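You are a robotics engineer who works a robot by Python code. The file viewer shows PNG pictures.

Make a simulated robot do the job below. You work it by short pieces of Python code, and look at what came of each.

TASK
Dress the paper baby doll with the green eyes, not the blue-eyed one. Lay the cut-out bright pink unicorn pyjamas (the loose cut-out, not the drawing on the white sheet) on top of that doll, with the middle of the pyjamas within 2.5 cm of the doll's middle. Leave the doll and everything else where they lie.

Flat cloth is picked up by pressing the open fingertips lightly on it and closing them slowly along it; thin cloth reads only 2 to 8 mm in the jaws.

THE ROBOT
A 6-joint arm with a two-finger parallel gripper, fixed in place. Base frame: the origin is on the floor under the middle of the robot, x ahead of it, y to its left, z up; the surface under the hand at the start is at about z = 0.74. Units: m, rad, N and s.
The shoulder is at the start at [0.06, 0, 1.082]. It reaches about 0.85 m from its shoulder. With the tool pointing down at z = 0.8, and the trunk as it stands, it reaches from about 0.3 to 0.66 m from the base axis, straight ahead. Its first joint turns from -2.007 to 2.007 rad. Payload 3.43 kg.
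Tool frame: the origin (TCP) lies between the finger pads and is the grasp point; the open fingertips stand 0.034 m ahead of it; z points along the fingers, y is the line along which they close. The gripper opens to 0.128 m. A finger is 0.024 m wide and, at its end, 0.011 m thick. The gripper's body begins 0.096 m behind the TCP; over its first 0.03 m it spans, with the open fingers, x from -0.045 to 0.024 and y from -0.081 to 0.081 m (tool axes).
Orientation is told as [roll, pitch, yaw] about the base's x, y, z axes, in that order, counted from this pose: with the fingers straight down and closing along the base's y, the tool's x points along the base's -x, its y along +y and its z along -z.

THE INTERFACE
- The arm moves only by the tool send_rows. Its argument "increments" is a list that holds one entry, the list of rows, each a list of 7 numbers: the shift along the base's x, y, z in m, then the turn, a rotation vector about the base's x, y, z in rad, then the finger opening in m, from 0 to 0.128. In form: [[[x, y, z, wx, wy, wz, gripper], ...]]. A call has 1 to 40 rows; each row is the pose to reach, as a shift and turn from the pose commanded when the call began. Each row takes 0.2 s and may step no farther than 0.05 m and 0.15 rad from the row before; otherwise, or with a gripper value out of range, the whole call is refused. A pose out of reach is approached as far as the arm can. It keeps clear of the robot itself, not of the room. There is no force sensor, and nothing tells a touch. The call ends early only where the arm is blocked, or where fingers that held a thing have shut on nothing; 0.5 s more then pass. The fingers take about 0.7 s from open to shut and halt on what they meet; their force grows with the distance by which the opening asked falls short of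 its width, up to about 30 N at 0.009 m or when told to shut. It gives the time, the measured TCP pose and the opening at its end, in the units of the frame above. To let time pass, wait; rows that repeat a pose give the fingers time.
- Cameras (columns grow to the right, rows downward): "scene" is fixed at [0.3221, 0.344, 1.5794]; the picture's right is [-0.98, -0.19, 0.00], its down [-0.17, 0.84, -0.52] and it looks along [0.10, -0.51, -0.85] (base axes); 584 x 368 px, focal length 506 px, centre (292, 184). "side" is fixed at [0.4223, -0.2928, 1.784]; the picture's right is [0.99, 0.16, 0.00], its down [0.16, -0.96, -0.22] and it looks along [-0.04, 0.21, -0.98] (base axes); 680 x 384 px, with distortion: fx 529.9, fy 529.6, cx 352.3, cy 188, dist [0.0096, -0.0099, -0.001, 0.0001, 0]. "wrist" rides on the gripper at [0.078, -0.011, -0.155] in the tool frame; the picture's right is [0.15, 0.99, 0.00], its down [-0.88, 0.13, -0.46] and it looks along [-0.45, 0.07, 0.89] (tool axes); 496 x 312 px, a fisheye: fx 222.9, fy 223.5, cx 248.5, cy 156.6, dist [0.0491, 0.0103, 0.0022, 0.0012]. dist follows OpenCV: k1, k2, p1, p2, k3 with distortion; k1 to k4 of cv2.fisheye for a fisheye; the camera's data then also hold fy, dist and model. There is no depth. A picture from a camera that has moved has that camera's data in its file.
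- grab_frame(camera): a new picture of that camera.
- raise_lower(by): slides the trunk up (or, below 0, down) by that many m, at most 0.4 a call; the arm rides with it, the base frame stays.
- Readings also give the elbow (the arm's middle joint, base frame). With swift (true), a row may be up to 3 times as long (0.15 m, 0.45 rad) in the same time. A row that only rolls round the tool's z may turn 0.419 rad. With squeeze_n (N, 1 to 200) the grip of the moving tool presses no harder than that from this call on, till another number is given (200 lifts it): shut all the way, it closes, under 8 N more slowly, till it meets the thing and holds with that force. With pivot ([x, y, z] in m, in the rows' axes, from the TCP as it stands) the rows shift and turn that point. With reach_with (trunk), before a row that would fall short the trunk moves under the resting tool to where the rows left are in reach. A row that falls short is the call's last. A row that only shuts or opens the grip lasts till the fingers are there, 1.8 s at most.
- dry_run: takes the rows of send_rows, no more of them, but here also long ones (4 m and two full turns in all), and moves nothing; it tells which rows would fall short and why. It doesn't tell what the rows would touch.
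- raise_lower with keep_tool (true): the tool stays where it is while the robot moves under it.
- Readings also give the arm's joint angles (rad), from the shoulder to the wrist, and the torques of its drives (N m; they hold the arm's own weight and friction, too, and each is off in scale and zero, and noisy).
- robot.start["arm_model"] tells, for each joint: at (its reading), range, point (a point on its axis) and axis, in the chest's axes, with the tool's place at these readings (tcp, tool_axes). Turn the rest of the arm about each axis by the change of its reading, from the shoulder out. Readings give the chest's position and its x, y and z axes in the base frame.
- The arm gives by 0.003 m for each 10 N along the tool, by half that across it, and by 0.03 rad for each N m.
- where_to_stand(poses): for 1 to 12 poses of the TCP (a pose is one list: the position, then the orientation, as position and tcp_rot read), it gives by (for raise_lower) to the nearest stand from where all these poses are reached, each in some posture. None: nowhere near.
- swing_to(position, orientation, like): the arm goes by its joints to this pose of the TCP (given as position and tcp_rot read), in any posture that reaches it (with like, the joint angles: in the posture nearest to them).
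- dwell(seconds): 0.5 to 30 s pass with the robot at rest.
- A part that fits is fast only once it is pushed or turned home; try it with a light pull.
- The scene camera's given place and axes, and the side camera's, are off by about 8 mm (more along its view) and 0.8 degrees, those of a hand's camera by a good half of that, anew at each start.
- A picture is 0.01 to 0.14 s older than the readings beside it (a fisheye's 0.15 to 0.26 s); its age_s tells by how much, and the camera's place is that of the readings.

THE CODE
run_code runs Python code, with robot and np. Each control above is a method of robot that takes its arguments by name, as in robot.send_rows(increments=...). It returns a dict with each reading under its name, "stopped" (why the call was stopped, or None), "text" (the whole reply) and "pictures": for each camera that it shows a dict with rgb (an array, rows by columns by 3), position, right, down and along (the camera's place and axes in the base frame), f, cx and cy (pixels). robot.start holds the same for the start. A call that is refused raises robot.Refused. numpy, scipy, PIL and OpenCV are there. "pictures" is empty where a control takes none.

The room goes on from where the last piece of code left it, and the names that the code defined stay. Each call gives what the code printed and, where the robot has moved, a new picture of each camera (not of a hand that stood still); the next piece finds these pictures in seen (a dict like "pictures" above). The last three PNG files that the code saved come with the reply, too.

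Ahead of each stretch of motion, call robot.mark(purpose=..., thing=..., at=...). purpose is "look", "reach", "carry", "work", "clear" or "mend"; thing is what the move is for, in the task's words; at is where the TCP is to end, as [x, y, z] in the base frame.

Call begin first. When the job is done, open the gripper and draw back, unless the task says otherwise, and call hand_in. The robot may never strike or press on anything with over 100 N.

Request:
begin()

```text
The code runs in /workdir/runs/start0.
time_s: 0.0
position: [0.4295, -0.1052, 1.0073]
tcp_rot: [0.001, 0.001, 0.001]
gripper_width: 0.1282
joint angles: [0.278, 0.218, 0.0, 1.82, 0.0, 1.103, -0.278]
joint torques: [-0.21, -12.87, -0.28, -7.5, 0.06, 0.0, 0.03]
elbow: [0.1531, -0.0237, 1.365]
trunk travel left (down, up): [-0.762, 0.228]
chest position: [0.0004, -0.0002, 1.0817]
chest axes: [[1.0, 0.0, 0.0], [0.0, 1.0, 0.0], [0.0, 0.0, 1.0]]
at 0 s; pictures: scene, wrist, side
```

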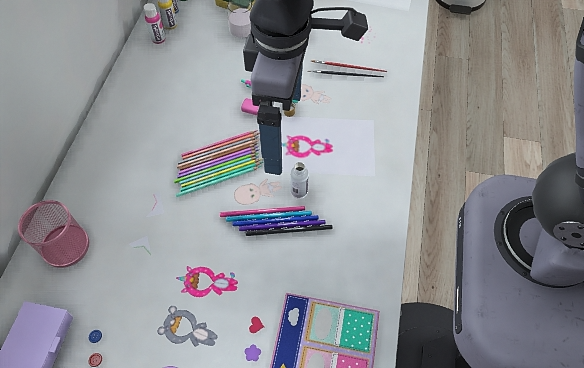

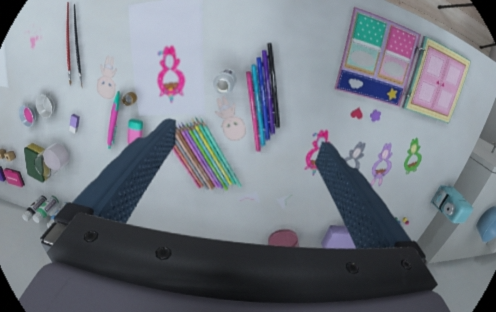

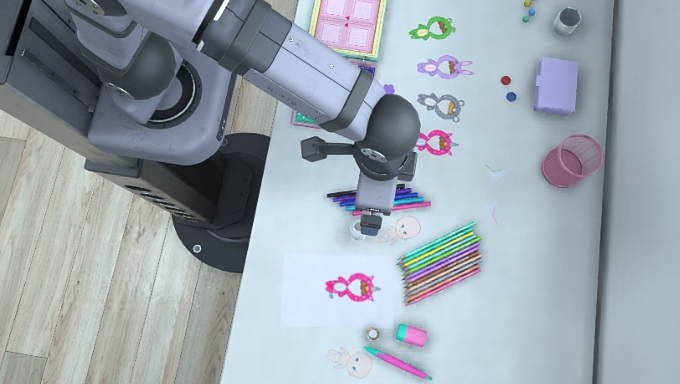

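```python
from PIL import Image
import cv2
P=robot.start['pictures']
print(robot.start.keys())
for k,v in P.items():
    print(k,{a:(b if a!='rgb' else b.shape) for a,b in v.items()})
print(robot.start['arm_model'])
def crop(img,x0,y0,x1,y1,s,name=None):
    c=cv2.resize(img[y0:y1,x0:x1],None,fx=s,fy=s,interpolation=cv2.INTER_CUBIC)
    if name: Image.fromarray(c).save(name)
    return c
a=crop(P['side']['rgb'],370,205,430,255,10)
b=crop(P['side']['rgb'],320,334,380,384,10)
c=crop(P['scene']['rgb'],225,168,285,218,10)
d=crop(P['scene']['rgb'],280,70,340,120,10)
Image.fromarray(np.vstack([np.hstack([a,b]),np.hstack([c,d])])).save('dolls.png')
crop(P['wrist']['rgb'],0,0,496,312,3,'w.png')
crop(P['scene']['rgb'],130,120,400,368,5,'s.png')
```

```text
dict_keys(['stopped', 'text', 'time_s', 'position', 'tcp_rot', 'gripper_width', 'joint angles', 'joint torques', 'elbow', 'trunk travel left (down, up)', 'chest position', 'chest axes', 'pictures', 'arm_model'])
scene {'position': array([0.3221, 0.344 , 1.5794]), 'right': array([-0.981 , -0.1941,  0.    ]), 'down': array([-0.1657,  0.8374, -0.5209]), 'along': array([ 0.1011, -0.511 , -0.8536]), 'f': 505.5, 'cx': 292.0, 'cy': 184.0, 'age_s': 0.046, 'rgb': (368, 584, 3)}
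wrist {'position': array([ 0.3522, -0.1176,  1.1625]), 'right': array([-1.462e-01,  9.892e-01, -4.000e-04]), 'down': array([0.8807, 0.1303, 0.4555]), 'along': array([ 0.4507,  0.0662, -0.8902]), 'f': 222.9, 'cx': 248.5, 'cy': 156.6, 'fy': 223.5, 'dist': array([0.0491, 0.0103, 0.0022, 0.0012]), 'model': 'fisheye', 'age_s': 0.218, 'rgb': (312, 496, 3)}
side {'position': array([ 0.4223, -0.2928,  1.784 ]), 'right': array([0.9869, 0.1615, 0.    ]), 'down': array([ 0.1576, -0.9632, -0.2178]), 'along': array([-0.0352,  0.215 , -0.976 ]), 'f': 529.9, 'cx': 352.3, 'cy': 188.0, 'fy': 529.6, 'dist': array([ 0.0096, -0.0099, -0.001 ,  0.0001,  0.    ]), 'model': 'radial', 'age_s': 0.043, 'rgb': (384, 680, 3)}
{'at': [0.27716, 0.21852, 0.0, 1.82038, 0.0, 1.10287, -0.27716], 'range': [[-1.95477, 1.95477], [-0.31416, 2.70526], [0.0, 0.0], [0.03491, 2.56563], [-2.86234, 2.86234], [-2.00713, 2.00713], [-3.00197, 3.00197]], 'point': [[0.06, 0.0, -0.1], [0.06, 0.0, 0.0], [0.0786, -0.0053, 0.087], [0.1548, -0.027, 0.2824], [0.2532, -0.055, 0.2698], [0.4301, -0.1053, 0.1769], [0.4301, -0.1053, 0.1069]], 'axis': [[0.0, 0.0, -1.0], [0.2736, 0.9618, 0.0], [0.0, 0.0, 0.0], [0.2736, 0.9618, 0.0], [0.8584, -0.2442, -0.4511], [0.2736, 0.9618, 0.0], [0.0, 0.0, -1.0]], 'slides': [False, False, False, False, False, False, False], 'tcp': [0.43, -0.1053, -0.0741], 'tool_axes': [[-1.0, 0.0, 0.0], [0.0, 1.0, 0.0], [0.0, 0.0, -1.0]]}
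at 0 s; pictures: dolls.png, w.png, s.png
```

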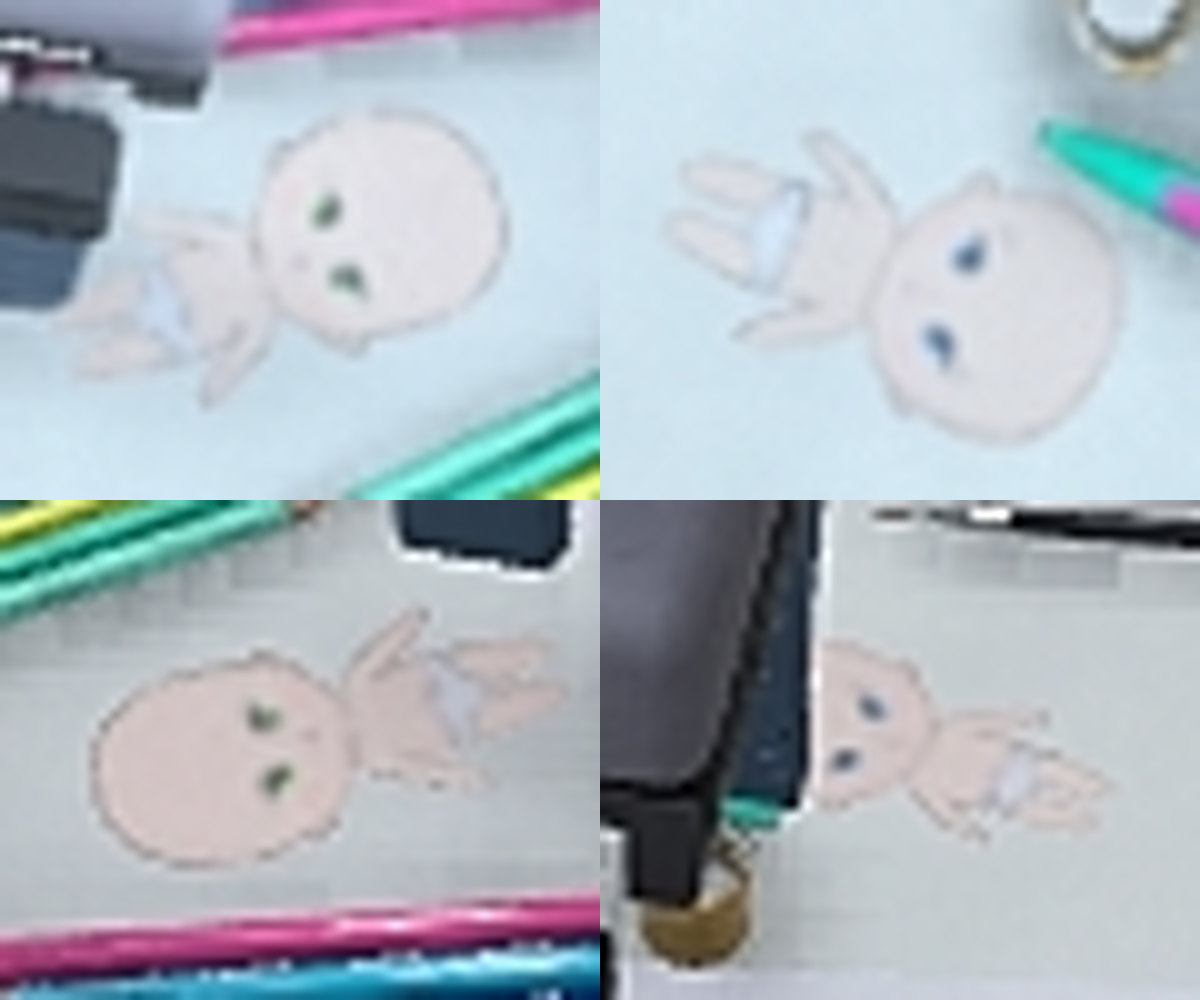

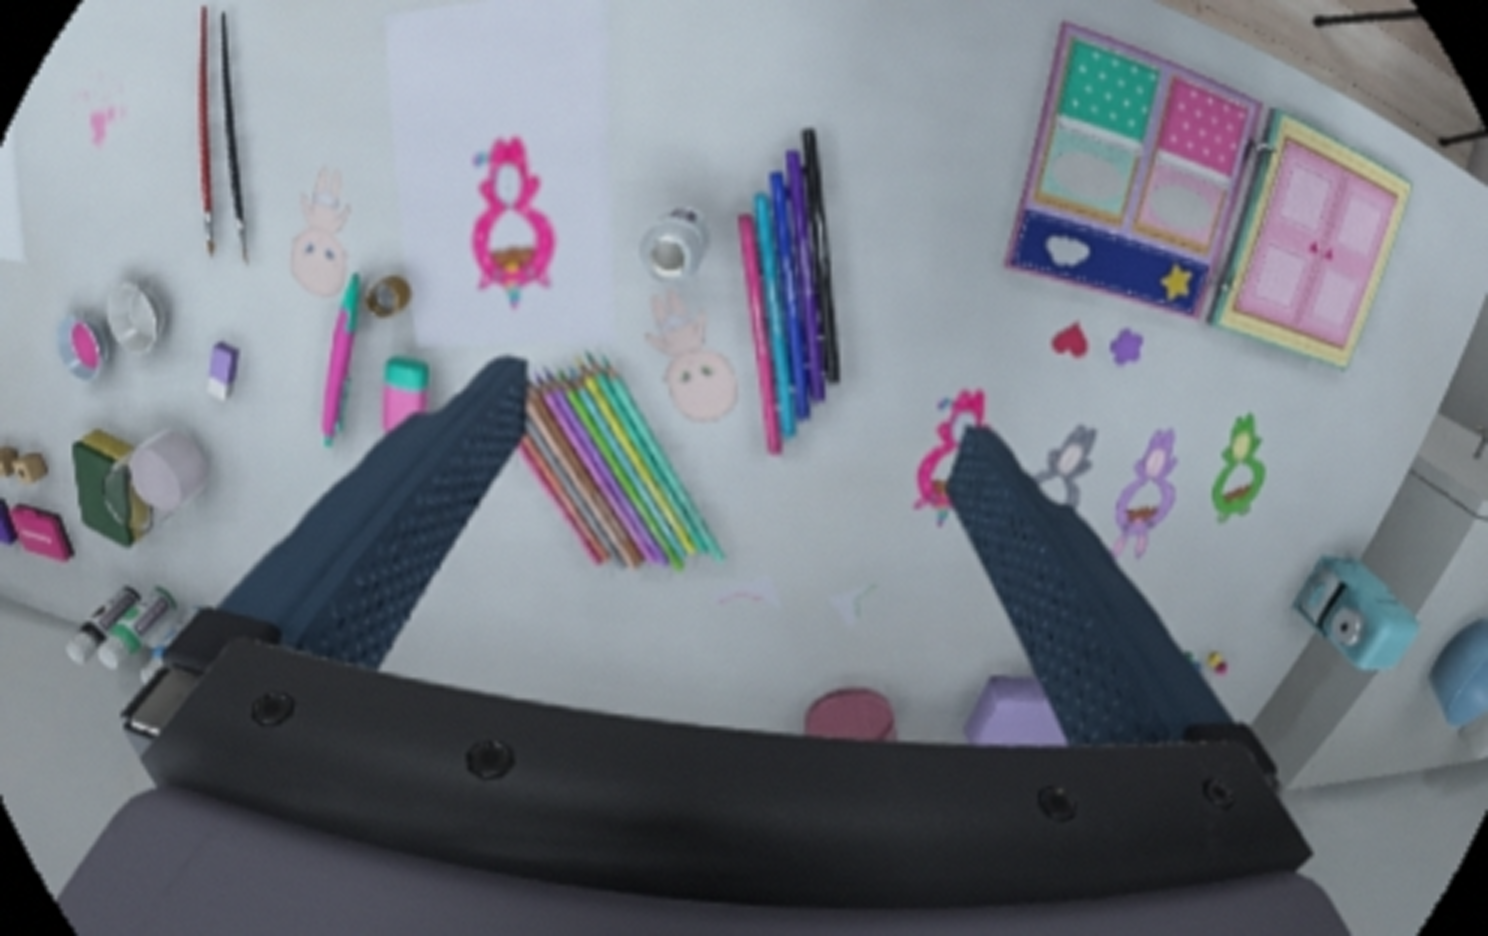

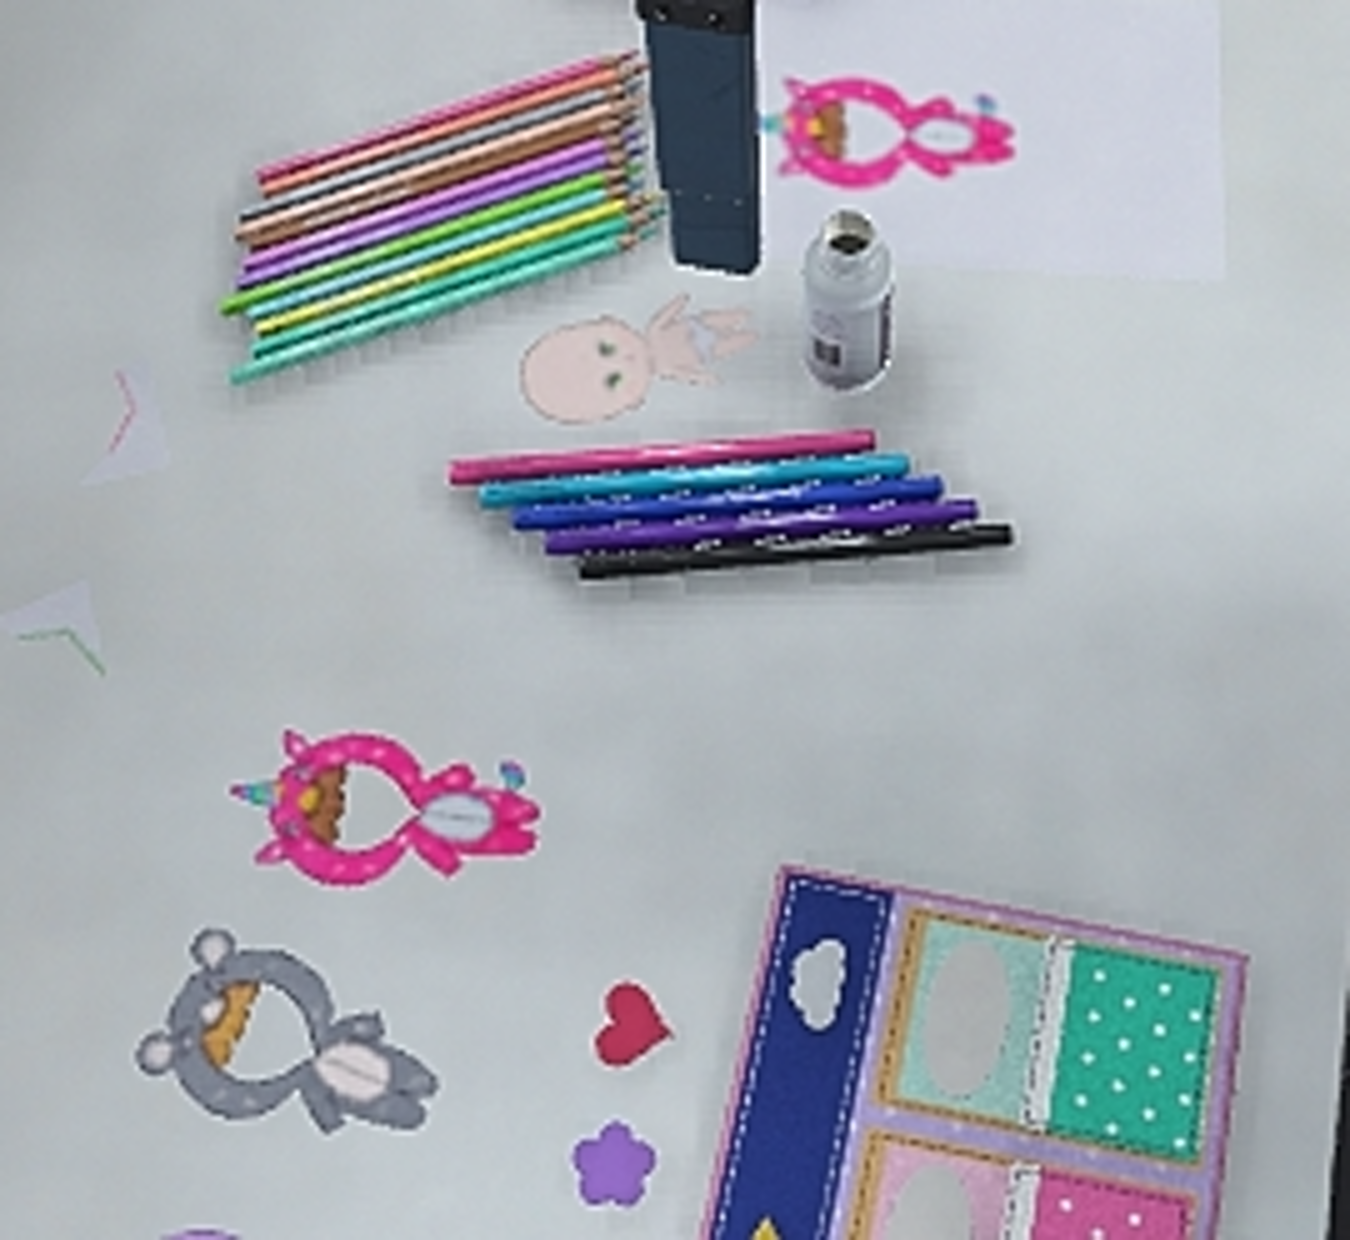

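```python
def KD(c):
    K=np.array([[c['f'],0,c['cx']],[0,c.get('fy',c['f']),c['cy']],[0,0,1.]])
    return K,np.array(c.get('dist',np.zeros(5)),float)
def Rm(c):
    R=np.array([c['right'],c['down'],c['along']],float)
    u,s,vt=np.linalg.svd(R); return u@vt
def proj(c,X):
    X=np.asarray(X,float).reshape(-1,3)
    Y=(X-c['position'])@Rm(c).T
    K,D=KD(c)
    if c.get('model')=='fisheye':
        r=np.hypot(Y[:,0],Y[:,1]); th=np.arctan2(r,Y[:,2])
        td=th*(1+D[0]*th**2+D[1]*th**4+D[2]*th**6+D[3]*th**8)
        s=td/np.maximum(r,1e-12)
        return np.c_[K[0,0]*Y[:,0]*s+K[0,2],K[1,1]*Y[:,1]*s+K[1,2]]
    x=Y[:,0]/Y[:,2]; y=Y[:,1]/Y[:,2]; r2=x*x+y*y
    k=1+D[0]*r2+D[1]*r2**2+D[4]*r2**3
    xd=x*k+2*D[2]*x*y+D[3]*(r2+2*x*x); yd=y*k+D[2]*(r2+2*y*y)+2*D[3]*x*y
    return np.c_[K[0,0]*xd+K[0,2],K[1,1]*yd+K[1,2]]
def ray(c,uv):
    uv=np.asarray(uv,float).reshape(-1,1,2); K,D=KD(c)
    if c.get('model')=='fisheye': n=cv2.fisheye.undistortPoints(uv,K,D.reshape(4,1)).reshape(-1,2)
    else: n=cv2.undistortPoints(uv,K,D).reshape(-1,2)
    d=np.c_[n,np.ones(len(n))]@Rm(c)
    return d/np.linalg.norm(d,axis=1)[:,None]
def onz(c,uv,z=0.74):
    d=ray(c,uv); t=(z-c['position'][2])/d[:,2]
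    return c['position']+d*t[:,None]
def ortho(c,x0,x1,y0,y1,res=0.0005,z=0.74,rgb=None):
    xs=np.arange(x0,x1-1e-9,res); ys=np.arange(y1,y0+1e-9,-res)
    X,Y=np.meshgrid(xs,ys)
    uv=proj(c,np.c_[X.ravel(),Y.ravel(),np.full(X.size,z)]).astype(np.float32)
    im=c['rgb'] if rgb is None else rgb
    return cv2.remap(im,uv[:,0].reshape(X.shape),uv[:,1].reshape(X.shape),cv2.INTER_CUBIC)
def grid(im,x0,x1,y0,y1,res=0.0005,st=0.05):
    im=im.copy()
    for x in np.arange(np.ceil(x0/st)*st,x1,st):
        u=int(round((x-x0)/res)); cv2.line(im,(u,0),(u,im.shape[0]),(255,255,0),1); cv2.putText(im,'%.2f'%x,(u+2,12),0,0.4,(0,0,0),1)
    for y in np.arange(np.ceil(y0/st)*st,y1,st):
        v=int(round((y1-y)/res)); cv2.line(im,(0,v),(im.shape[1],v),(255,255,0),1); cv2.putText(im,'%.2f'%y,(2,v-2),0,0.4,(0,0,0),1)
    return im
def avg(cam,n=8):
    fr=[robot.grab_frame(camera=cam)['pictures'][cam] for i in range(n)]
    c=dict(fr[-1]); c['rgb']=np.mean([f['rgb'].astype(float) for f in fr],0).round().astype(np.uint8); return c
B=(0.35,0.65,-0.25,0.2)
Image.fromarray(np.hstack([grid(ortho(P[k],*B),*B) for k in ['scene','side','wrist']])).save('o.png')
```

```text
at 0 s; pictures: o.png
```

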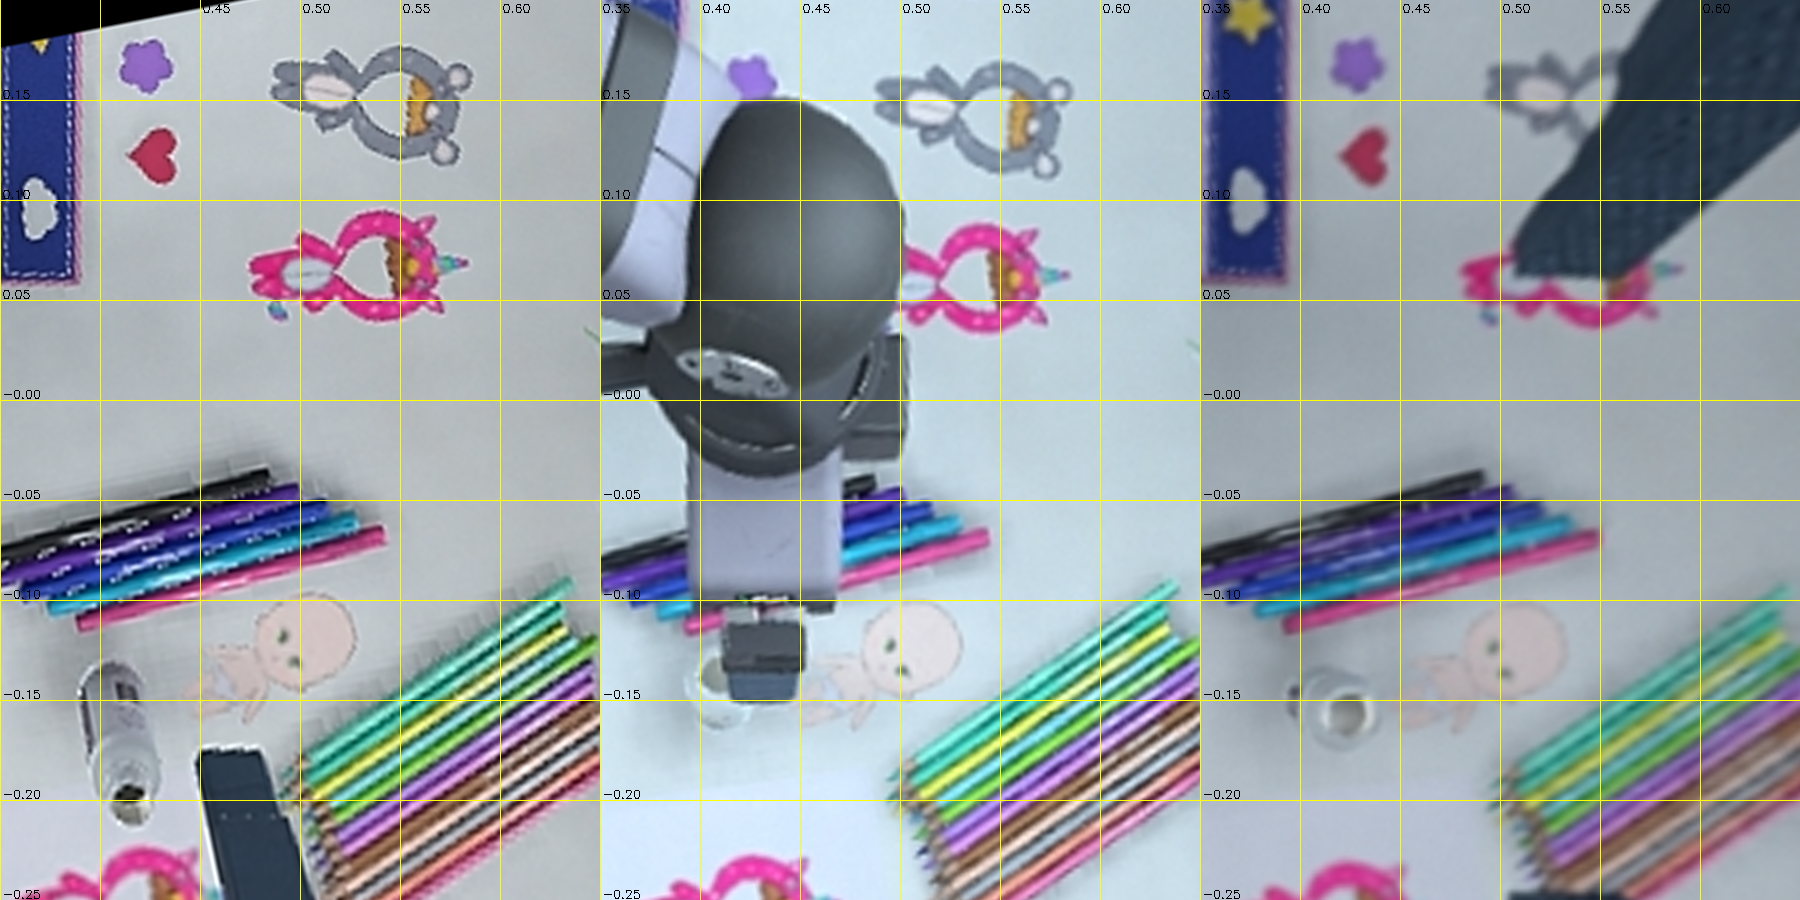

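```python
A0={k:avg(k,6) for k in ['scene','side','wrist']}
r0=robot.grab_frame(camera='wrist'); print(r0['text'])
B=(0.46,0.60,0.02,0.12)
a=grid(ortho(A0['scene'],*B,res=0.000125),*B,res=0.000125,st=0.01)
Image.fromarray(a).save('pj.png')
B=(0.38,0.58,-0.22,-0.06)
Image.fromarray(np.hstack([grid(ortho(A0[k],*B,res=0.00025),*B,res=0.00025,st=0.02) for k in ['scene','side']])).save('doll.png')
crop(A0['scene']['rgb'],220,0,380,200,6,'g.png');
```

```text
taken
at 0 s; pictures: pj.png, doll.png, g.png
```

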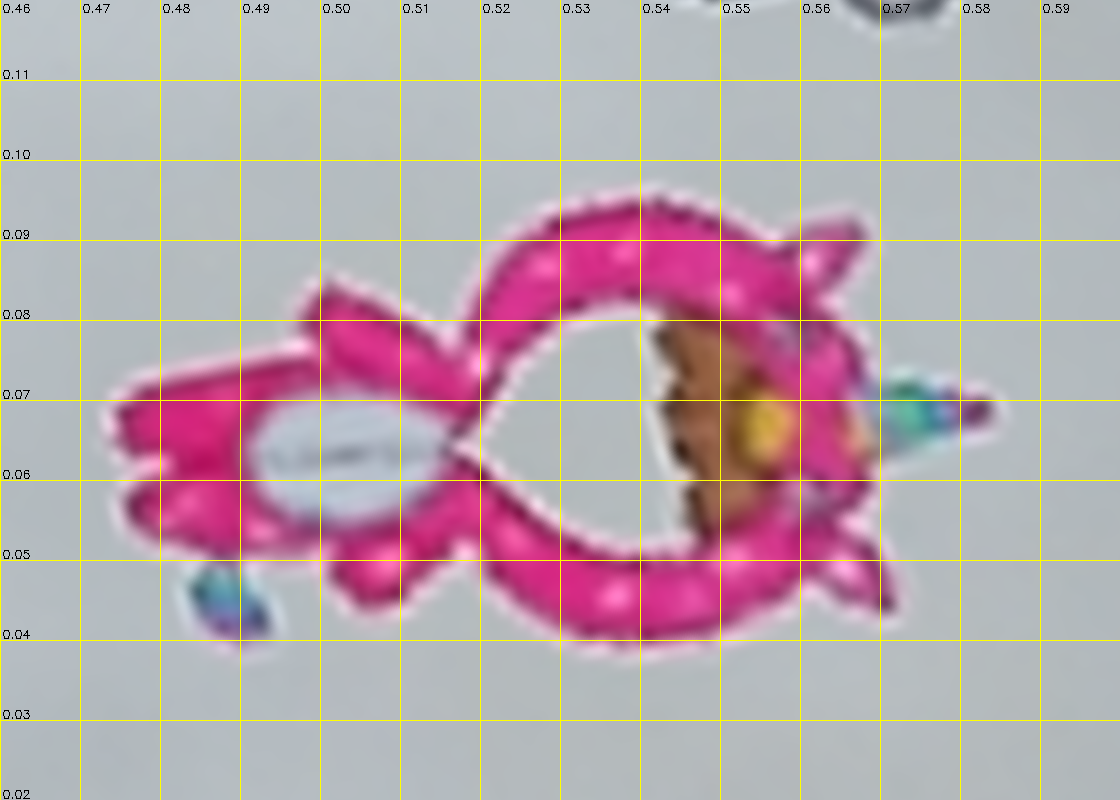

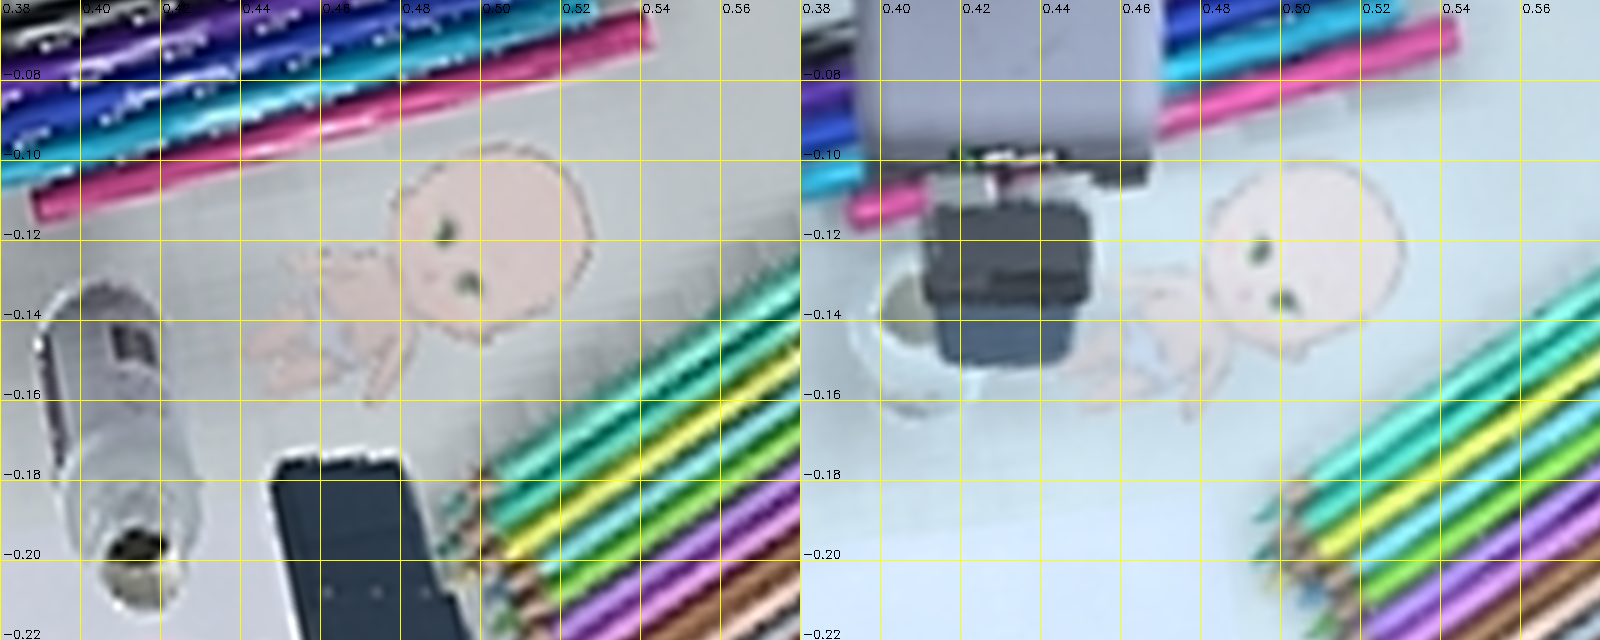

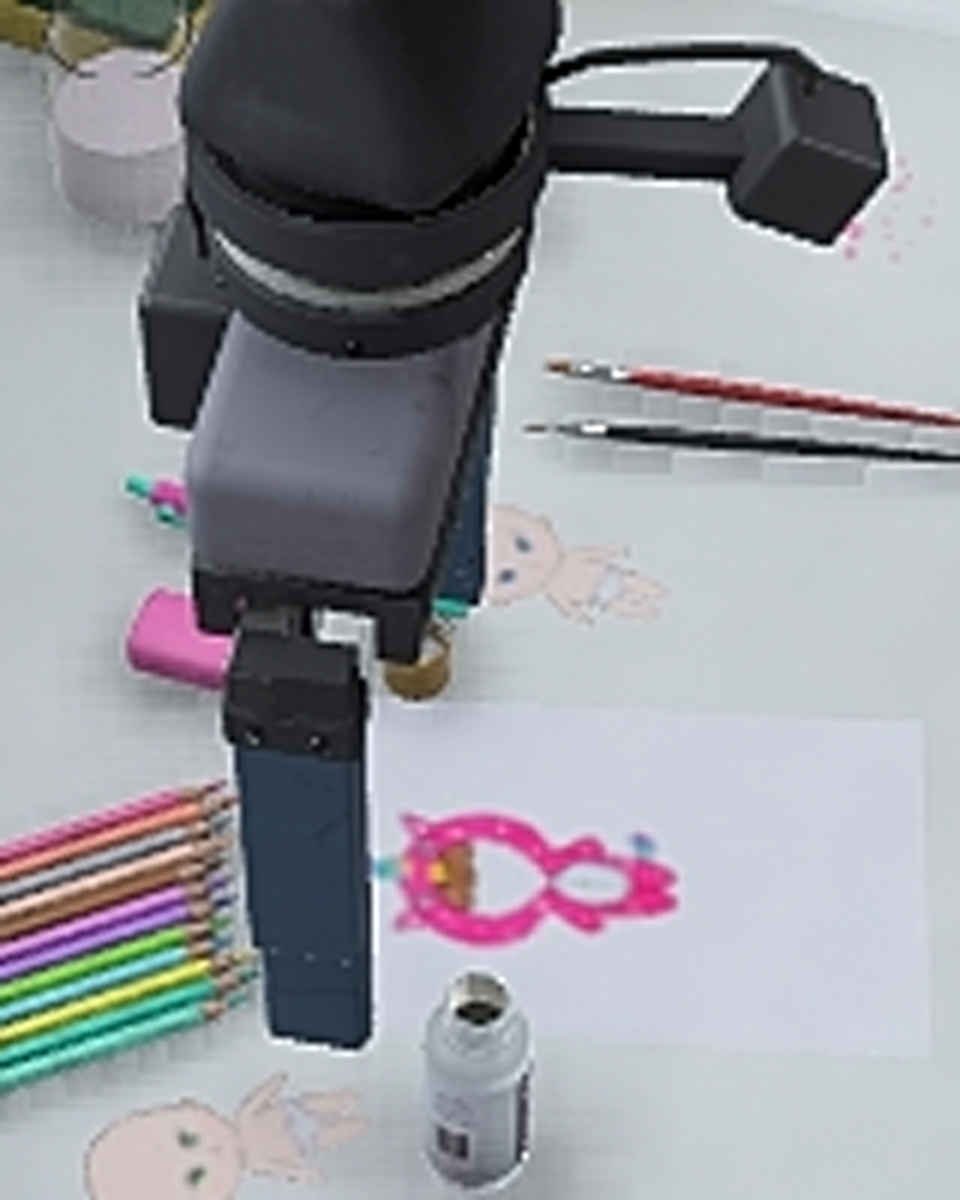

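```python
from scipy.spatial.transform import Rotation as Rot
cmd={'p':np.array(robot.start['position'],float),'yaw':0.0,'g':0.128}
def mj(s): return 10*s**3-15*s**4+6*s**5
def sm(s): return 3*s**2-2*s**3
log=[]
def send(ps,yaws,gs,dry=False,**kw):
    rows=[[*map(float,(np.array(p)-cmd['p'])),0.,0.,float(y-cmd['yaw']),float(g)] for p,y,g in zip(ps,yaws,gs)]
    if dry: return robot.dry_run(increments=[rows])
    r=robot.send_rows(increments=[rows],**kw)
    cmd.update(p=np.array(ps[-1],float),yaw=float(yaws[-1]),g=float(gs[-1])); log.append(r)
    print(r['text']); return r
def bez(ctrl,s):
    c=[np.array(x,float) for x in ctrl]
    while len(c)>1: c=[a*(1-s)+b*s for a,b in zip(c[:-1],c[1:])]
    return c[0]
def path(ctrl,yaw,g,n):
    S=[sm((i+1)/n) for i in range(n)]
    return [bez([cmd['p']]+list(ctrl),s) for s in S],[cmd['yaw']+(yaw-cmd['yaw'])*s for s in S],[cmd['g']+(g-cmd['g'])*s for s in S]
tgt=[0.506,0.062,0.825]
pa=path([[0.506,0.062,0.95],tgt],0.06,0.07,12)
d=send(*pa,dry=True); print(d['text'])
robot.mark(purpose='reach',thing='pink unicorn pyjamas cut-out',at=[0.506,0.062,0.774])
r=send(*pa)
```

```text
every row is in reach
time_s: 2.9
position: [0.5065, 0.0613, 0.824]
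tcp_rot: [-0.003, -0.001, 0.055]
gripper_width: 0.071
joint angles: [-0.141, 0.728, 0.0, 1.693, -0.003, 0.719, 0.087]
joint torques: [0.08, -19.67, -0.29, -5.67, 0.06, -0.06, -0.07]
elbow: [0.2833, 0.0309, 1.2791]
joints allow a turn about the tool's z of: [2.793, -2.967]
trunk travel left (down, up): [-0.762, 0.228]
chest position: [0.0005, -0.0001, 1.0817]
chest axes: [[1.0, 0.0, -0.0001], [0.0, 1.0, -0.0001], [0.0001, 0.0001, 1.0]]
at 3 s; pictures: scene, wrist, side
```

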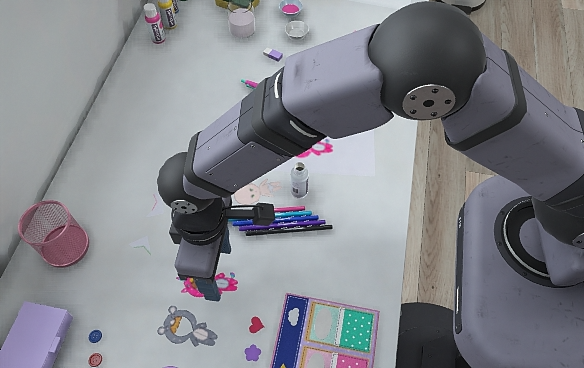

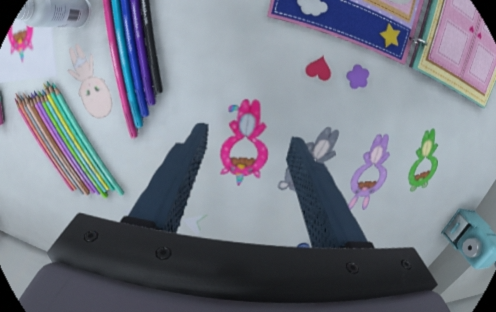

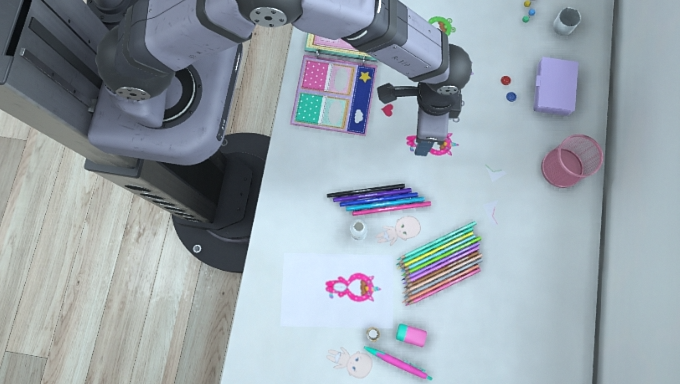

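```python
A1={k:avg(k,6) for k in ['scene','side','wrist']}
R1=r
B=(0.35,0.65,-0.25,0.2)
Image.fromarray(np.hstack([grid(ortho(c,*B),*B) for c in [A0['wrist'],A1['wrist'],A1['side']]])).save('o.png')
def toolR(rpy): return Rot.from_euler('xyz',rpy).as_matrix()@np.diag([-1,1,-1.])
def tips(r):
    R=toolR(r['tcp_rot']); g=r['gripper_width']/2
    return np.array([r['position']+R@np.array([x,s*(g+t),0.034]) for s in(-1,1) for x,t in[(-.012,0),(.012,0),(.012,.011),(-.012,.011)]])
im=crop(A1['wrist']['rgb'],150,70,350,210,7)
for u in proj(A1['wrist'],tips(R1)): cv2.circle(im,(int((u[0]-150+.5)*7),int((u[1]-70+.5)*7)),3,(255,255,0),-1)
Image.fromarray(im).save('w.png')
print({a:b for a,b in A1['wrist'].items() if a!='rgb'})
```

```text
{'position': array([0.4287, 0.0469, 0.9804]), 'right': array([-0.2024,  0.9793, -0.0031]), 'down': array([0.8719, 0.1816, 0.4547]), 'along': array([ 0.4458,  0.0894, -0.8906]), 'f': 222.9, 'cx': 248.5, 'cy': 156.6, 'fy': 223.5, 'dist': array([0.0491, 0.0103, 0.0022, 0.0012]), 'model': 'fisheye', 'age_s': 0.198}
at 3 s; pictures: o.png, w.png
```

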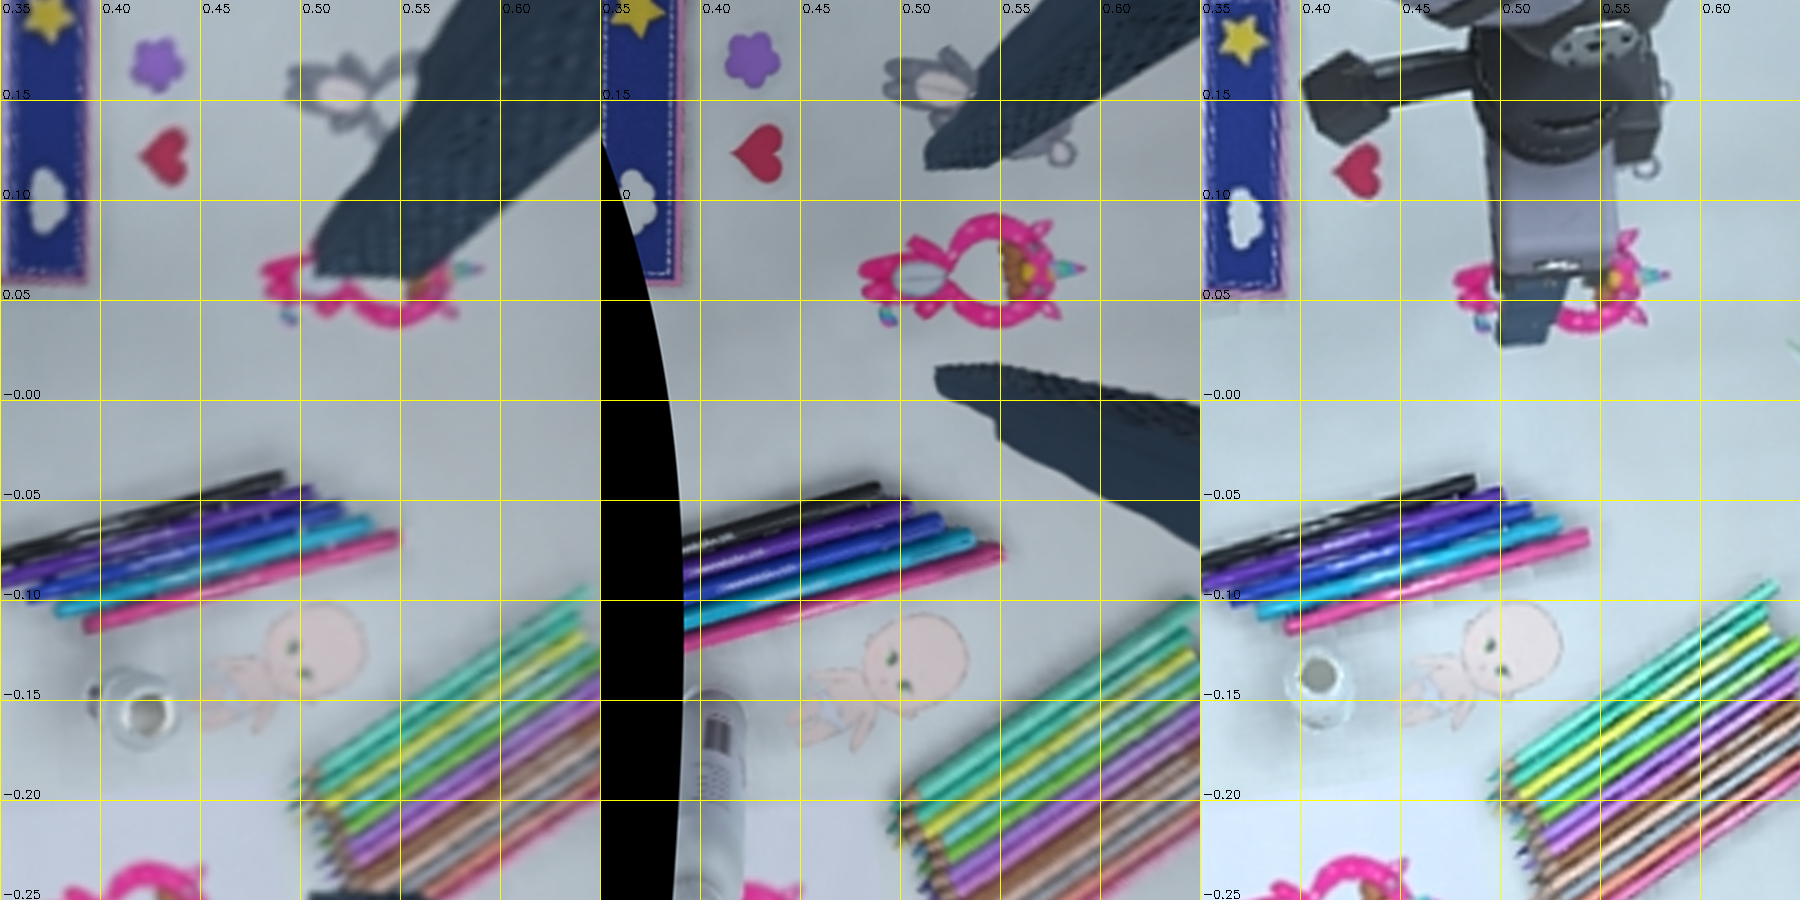

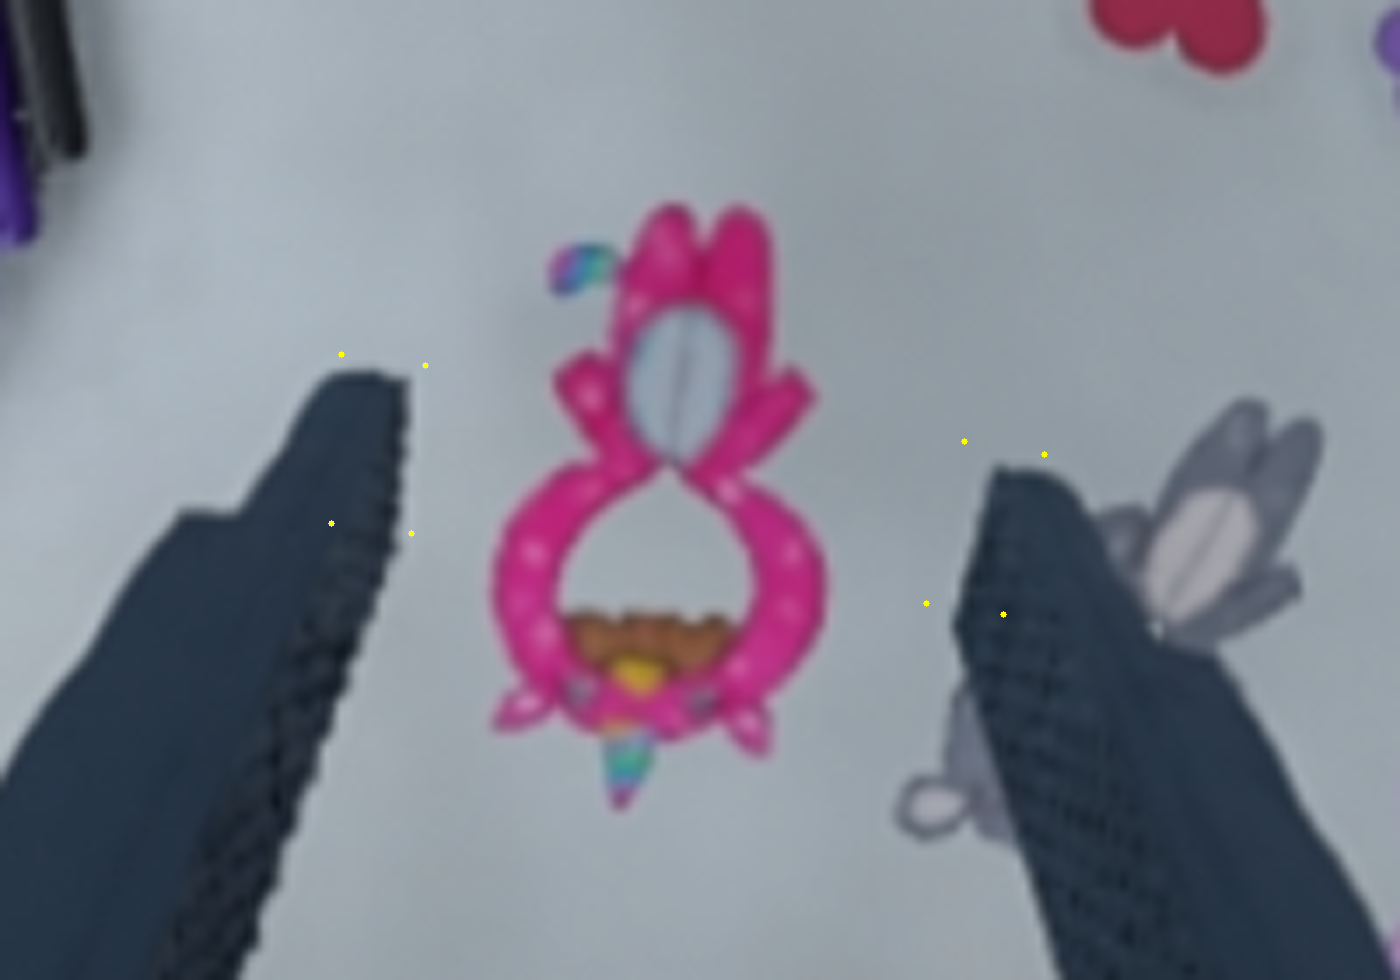

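```python
B=(0.25,0.75,-0.45,0.35)
Image.fromarray(np.hstack([grid(ortho(c,*B,res=0.001),*B,res=0.001,st=0.1) for c in [A0['wrist'],A1['wrist'],A0['side'],A0['scene']]])).save('o.png')
im=crop(A0['wrist']['rgb'],150,90,350,190,7)
for u in proj(A0['wrist'],tips(robot.start)): cv2.circle(im,(int((u[0]-150+.5)*7),int((u[1]-90+.5)*7)),3,(255,255,0),-1)
Image.fromarray(im).save('w.png')
ims=[]
for c,rr in [(A0['scene'],robot.start),(A1['scene'],R1),(A0['side'],robot.start),(A1['side'],R1)]:
    uv=proj(c,tips(rr)); m=uv.mean(0).astype(int); x0,y0=m[0]-22,m[1]-50
    im=crop(c['rgb'],x0,y0,x0+44,y0+100,10)
    for u in uv: cv2.circle(im,(int((u[0]-x0+.5)*10),int((u[1]-y0+.5)*10)),3,(255,255,0),-1)
    ims.append(im); print(x0,y0)
Image.fromarray(np.hstack(ims)).save('t.png')
```

```text
257 83
193 221
354 136
401 81
at 3 s; pictures: o.png, w.png, t.png
```

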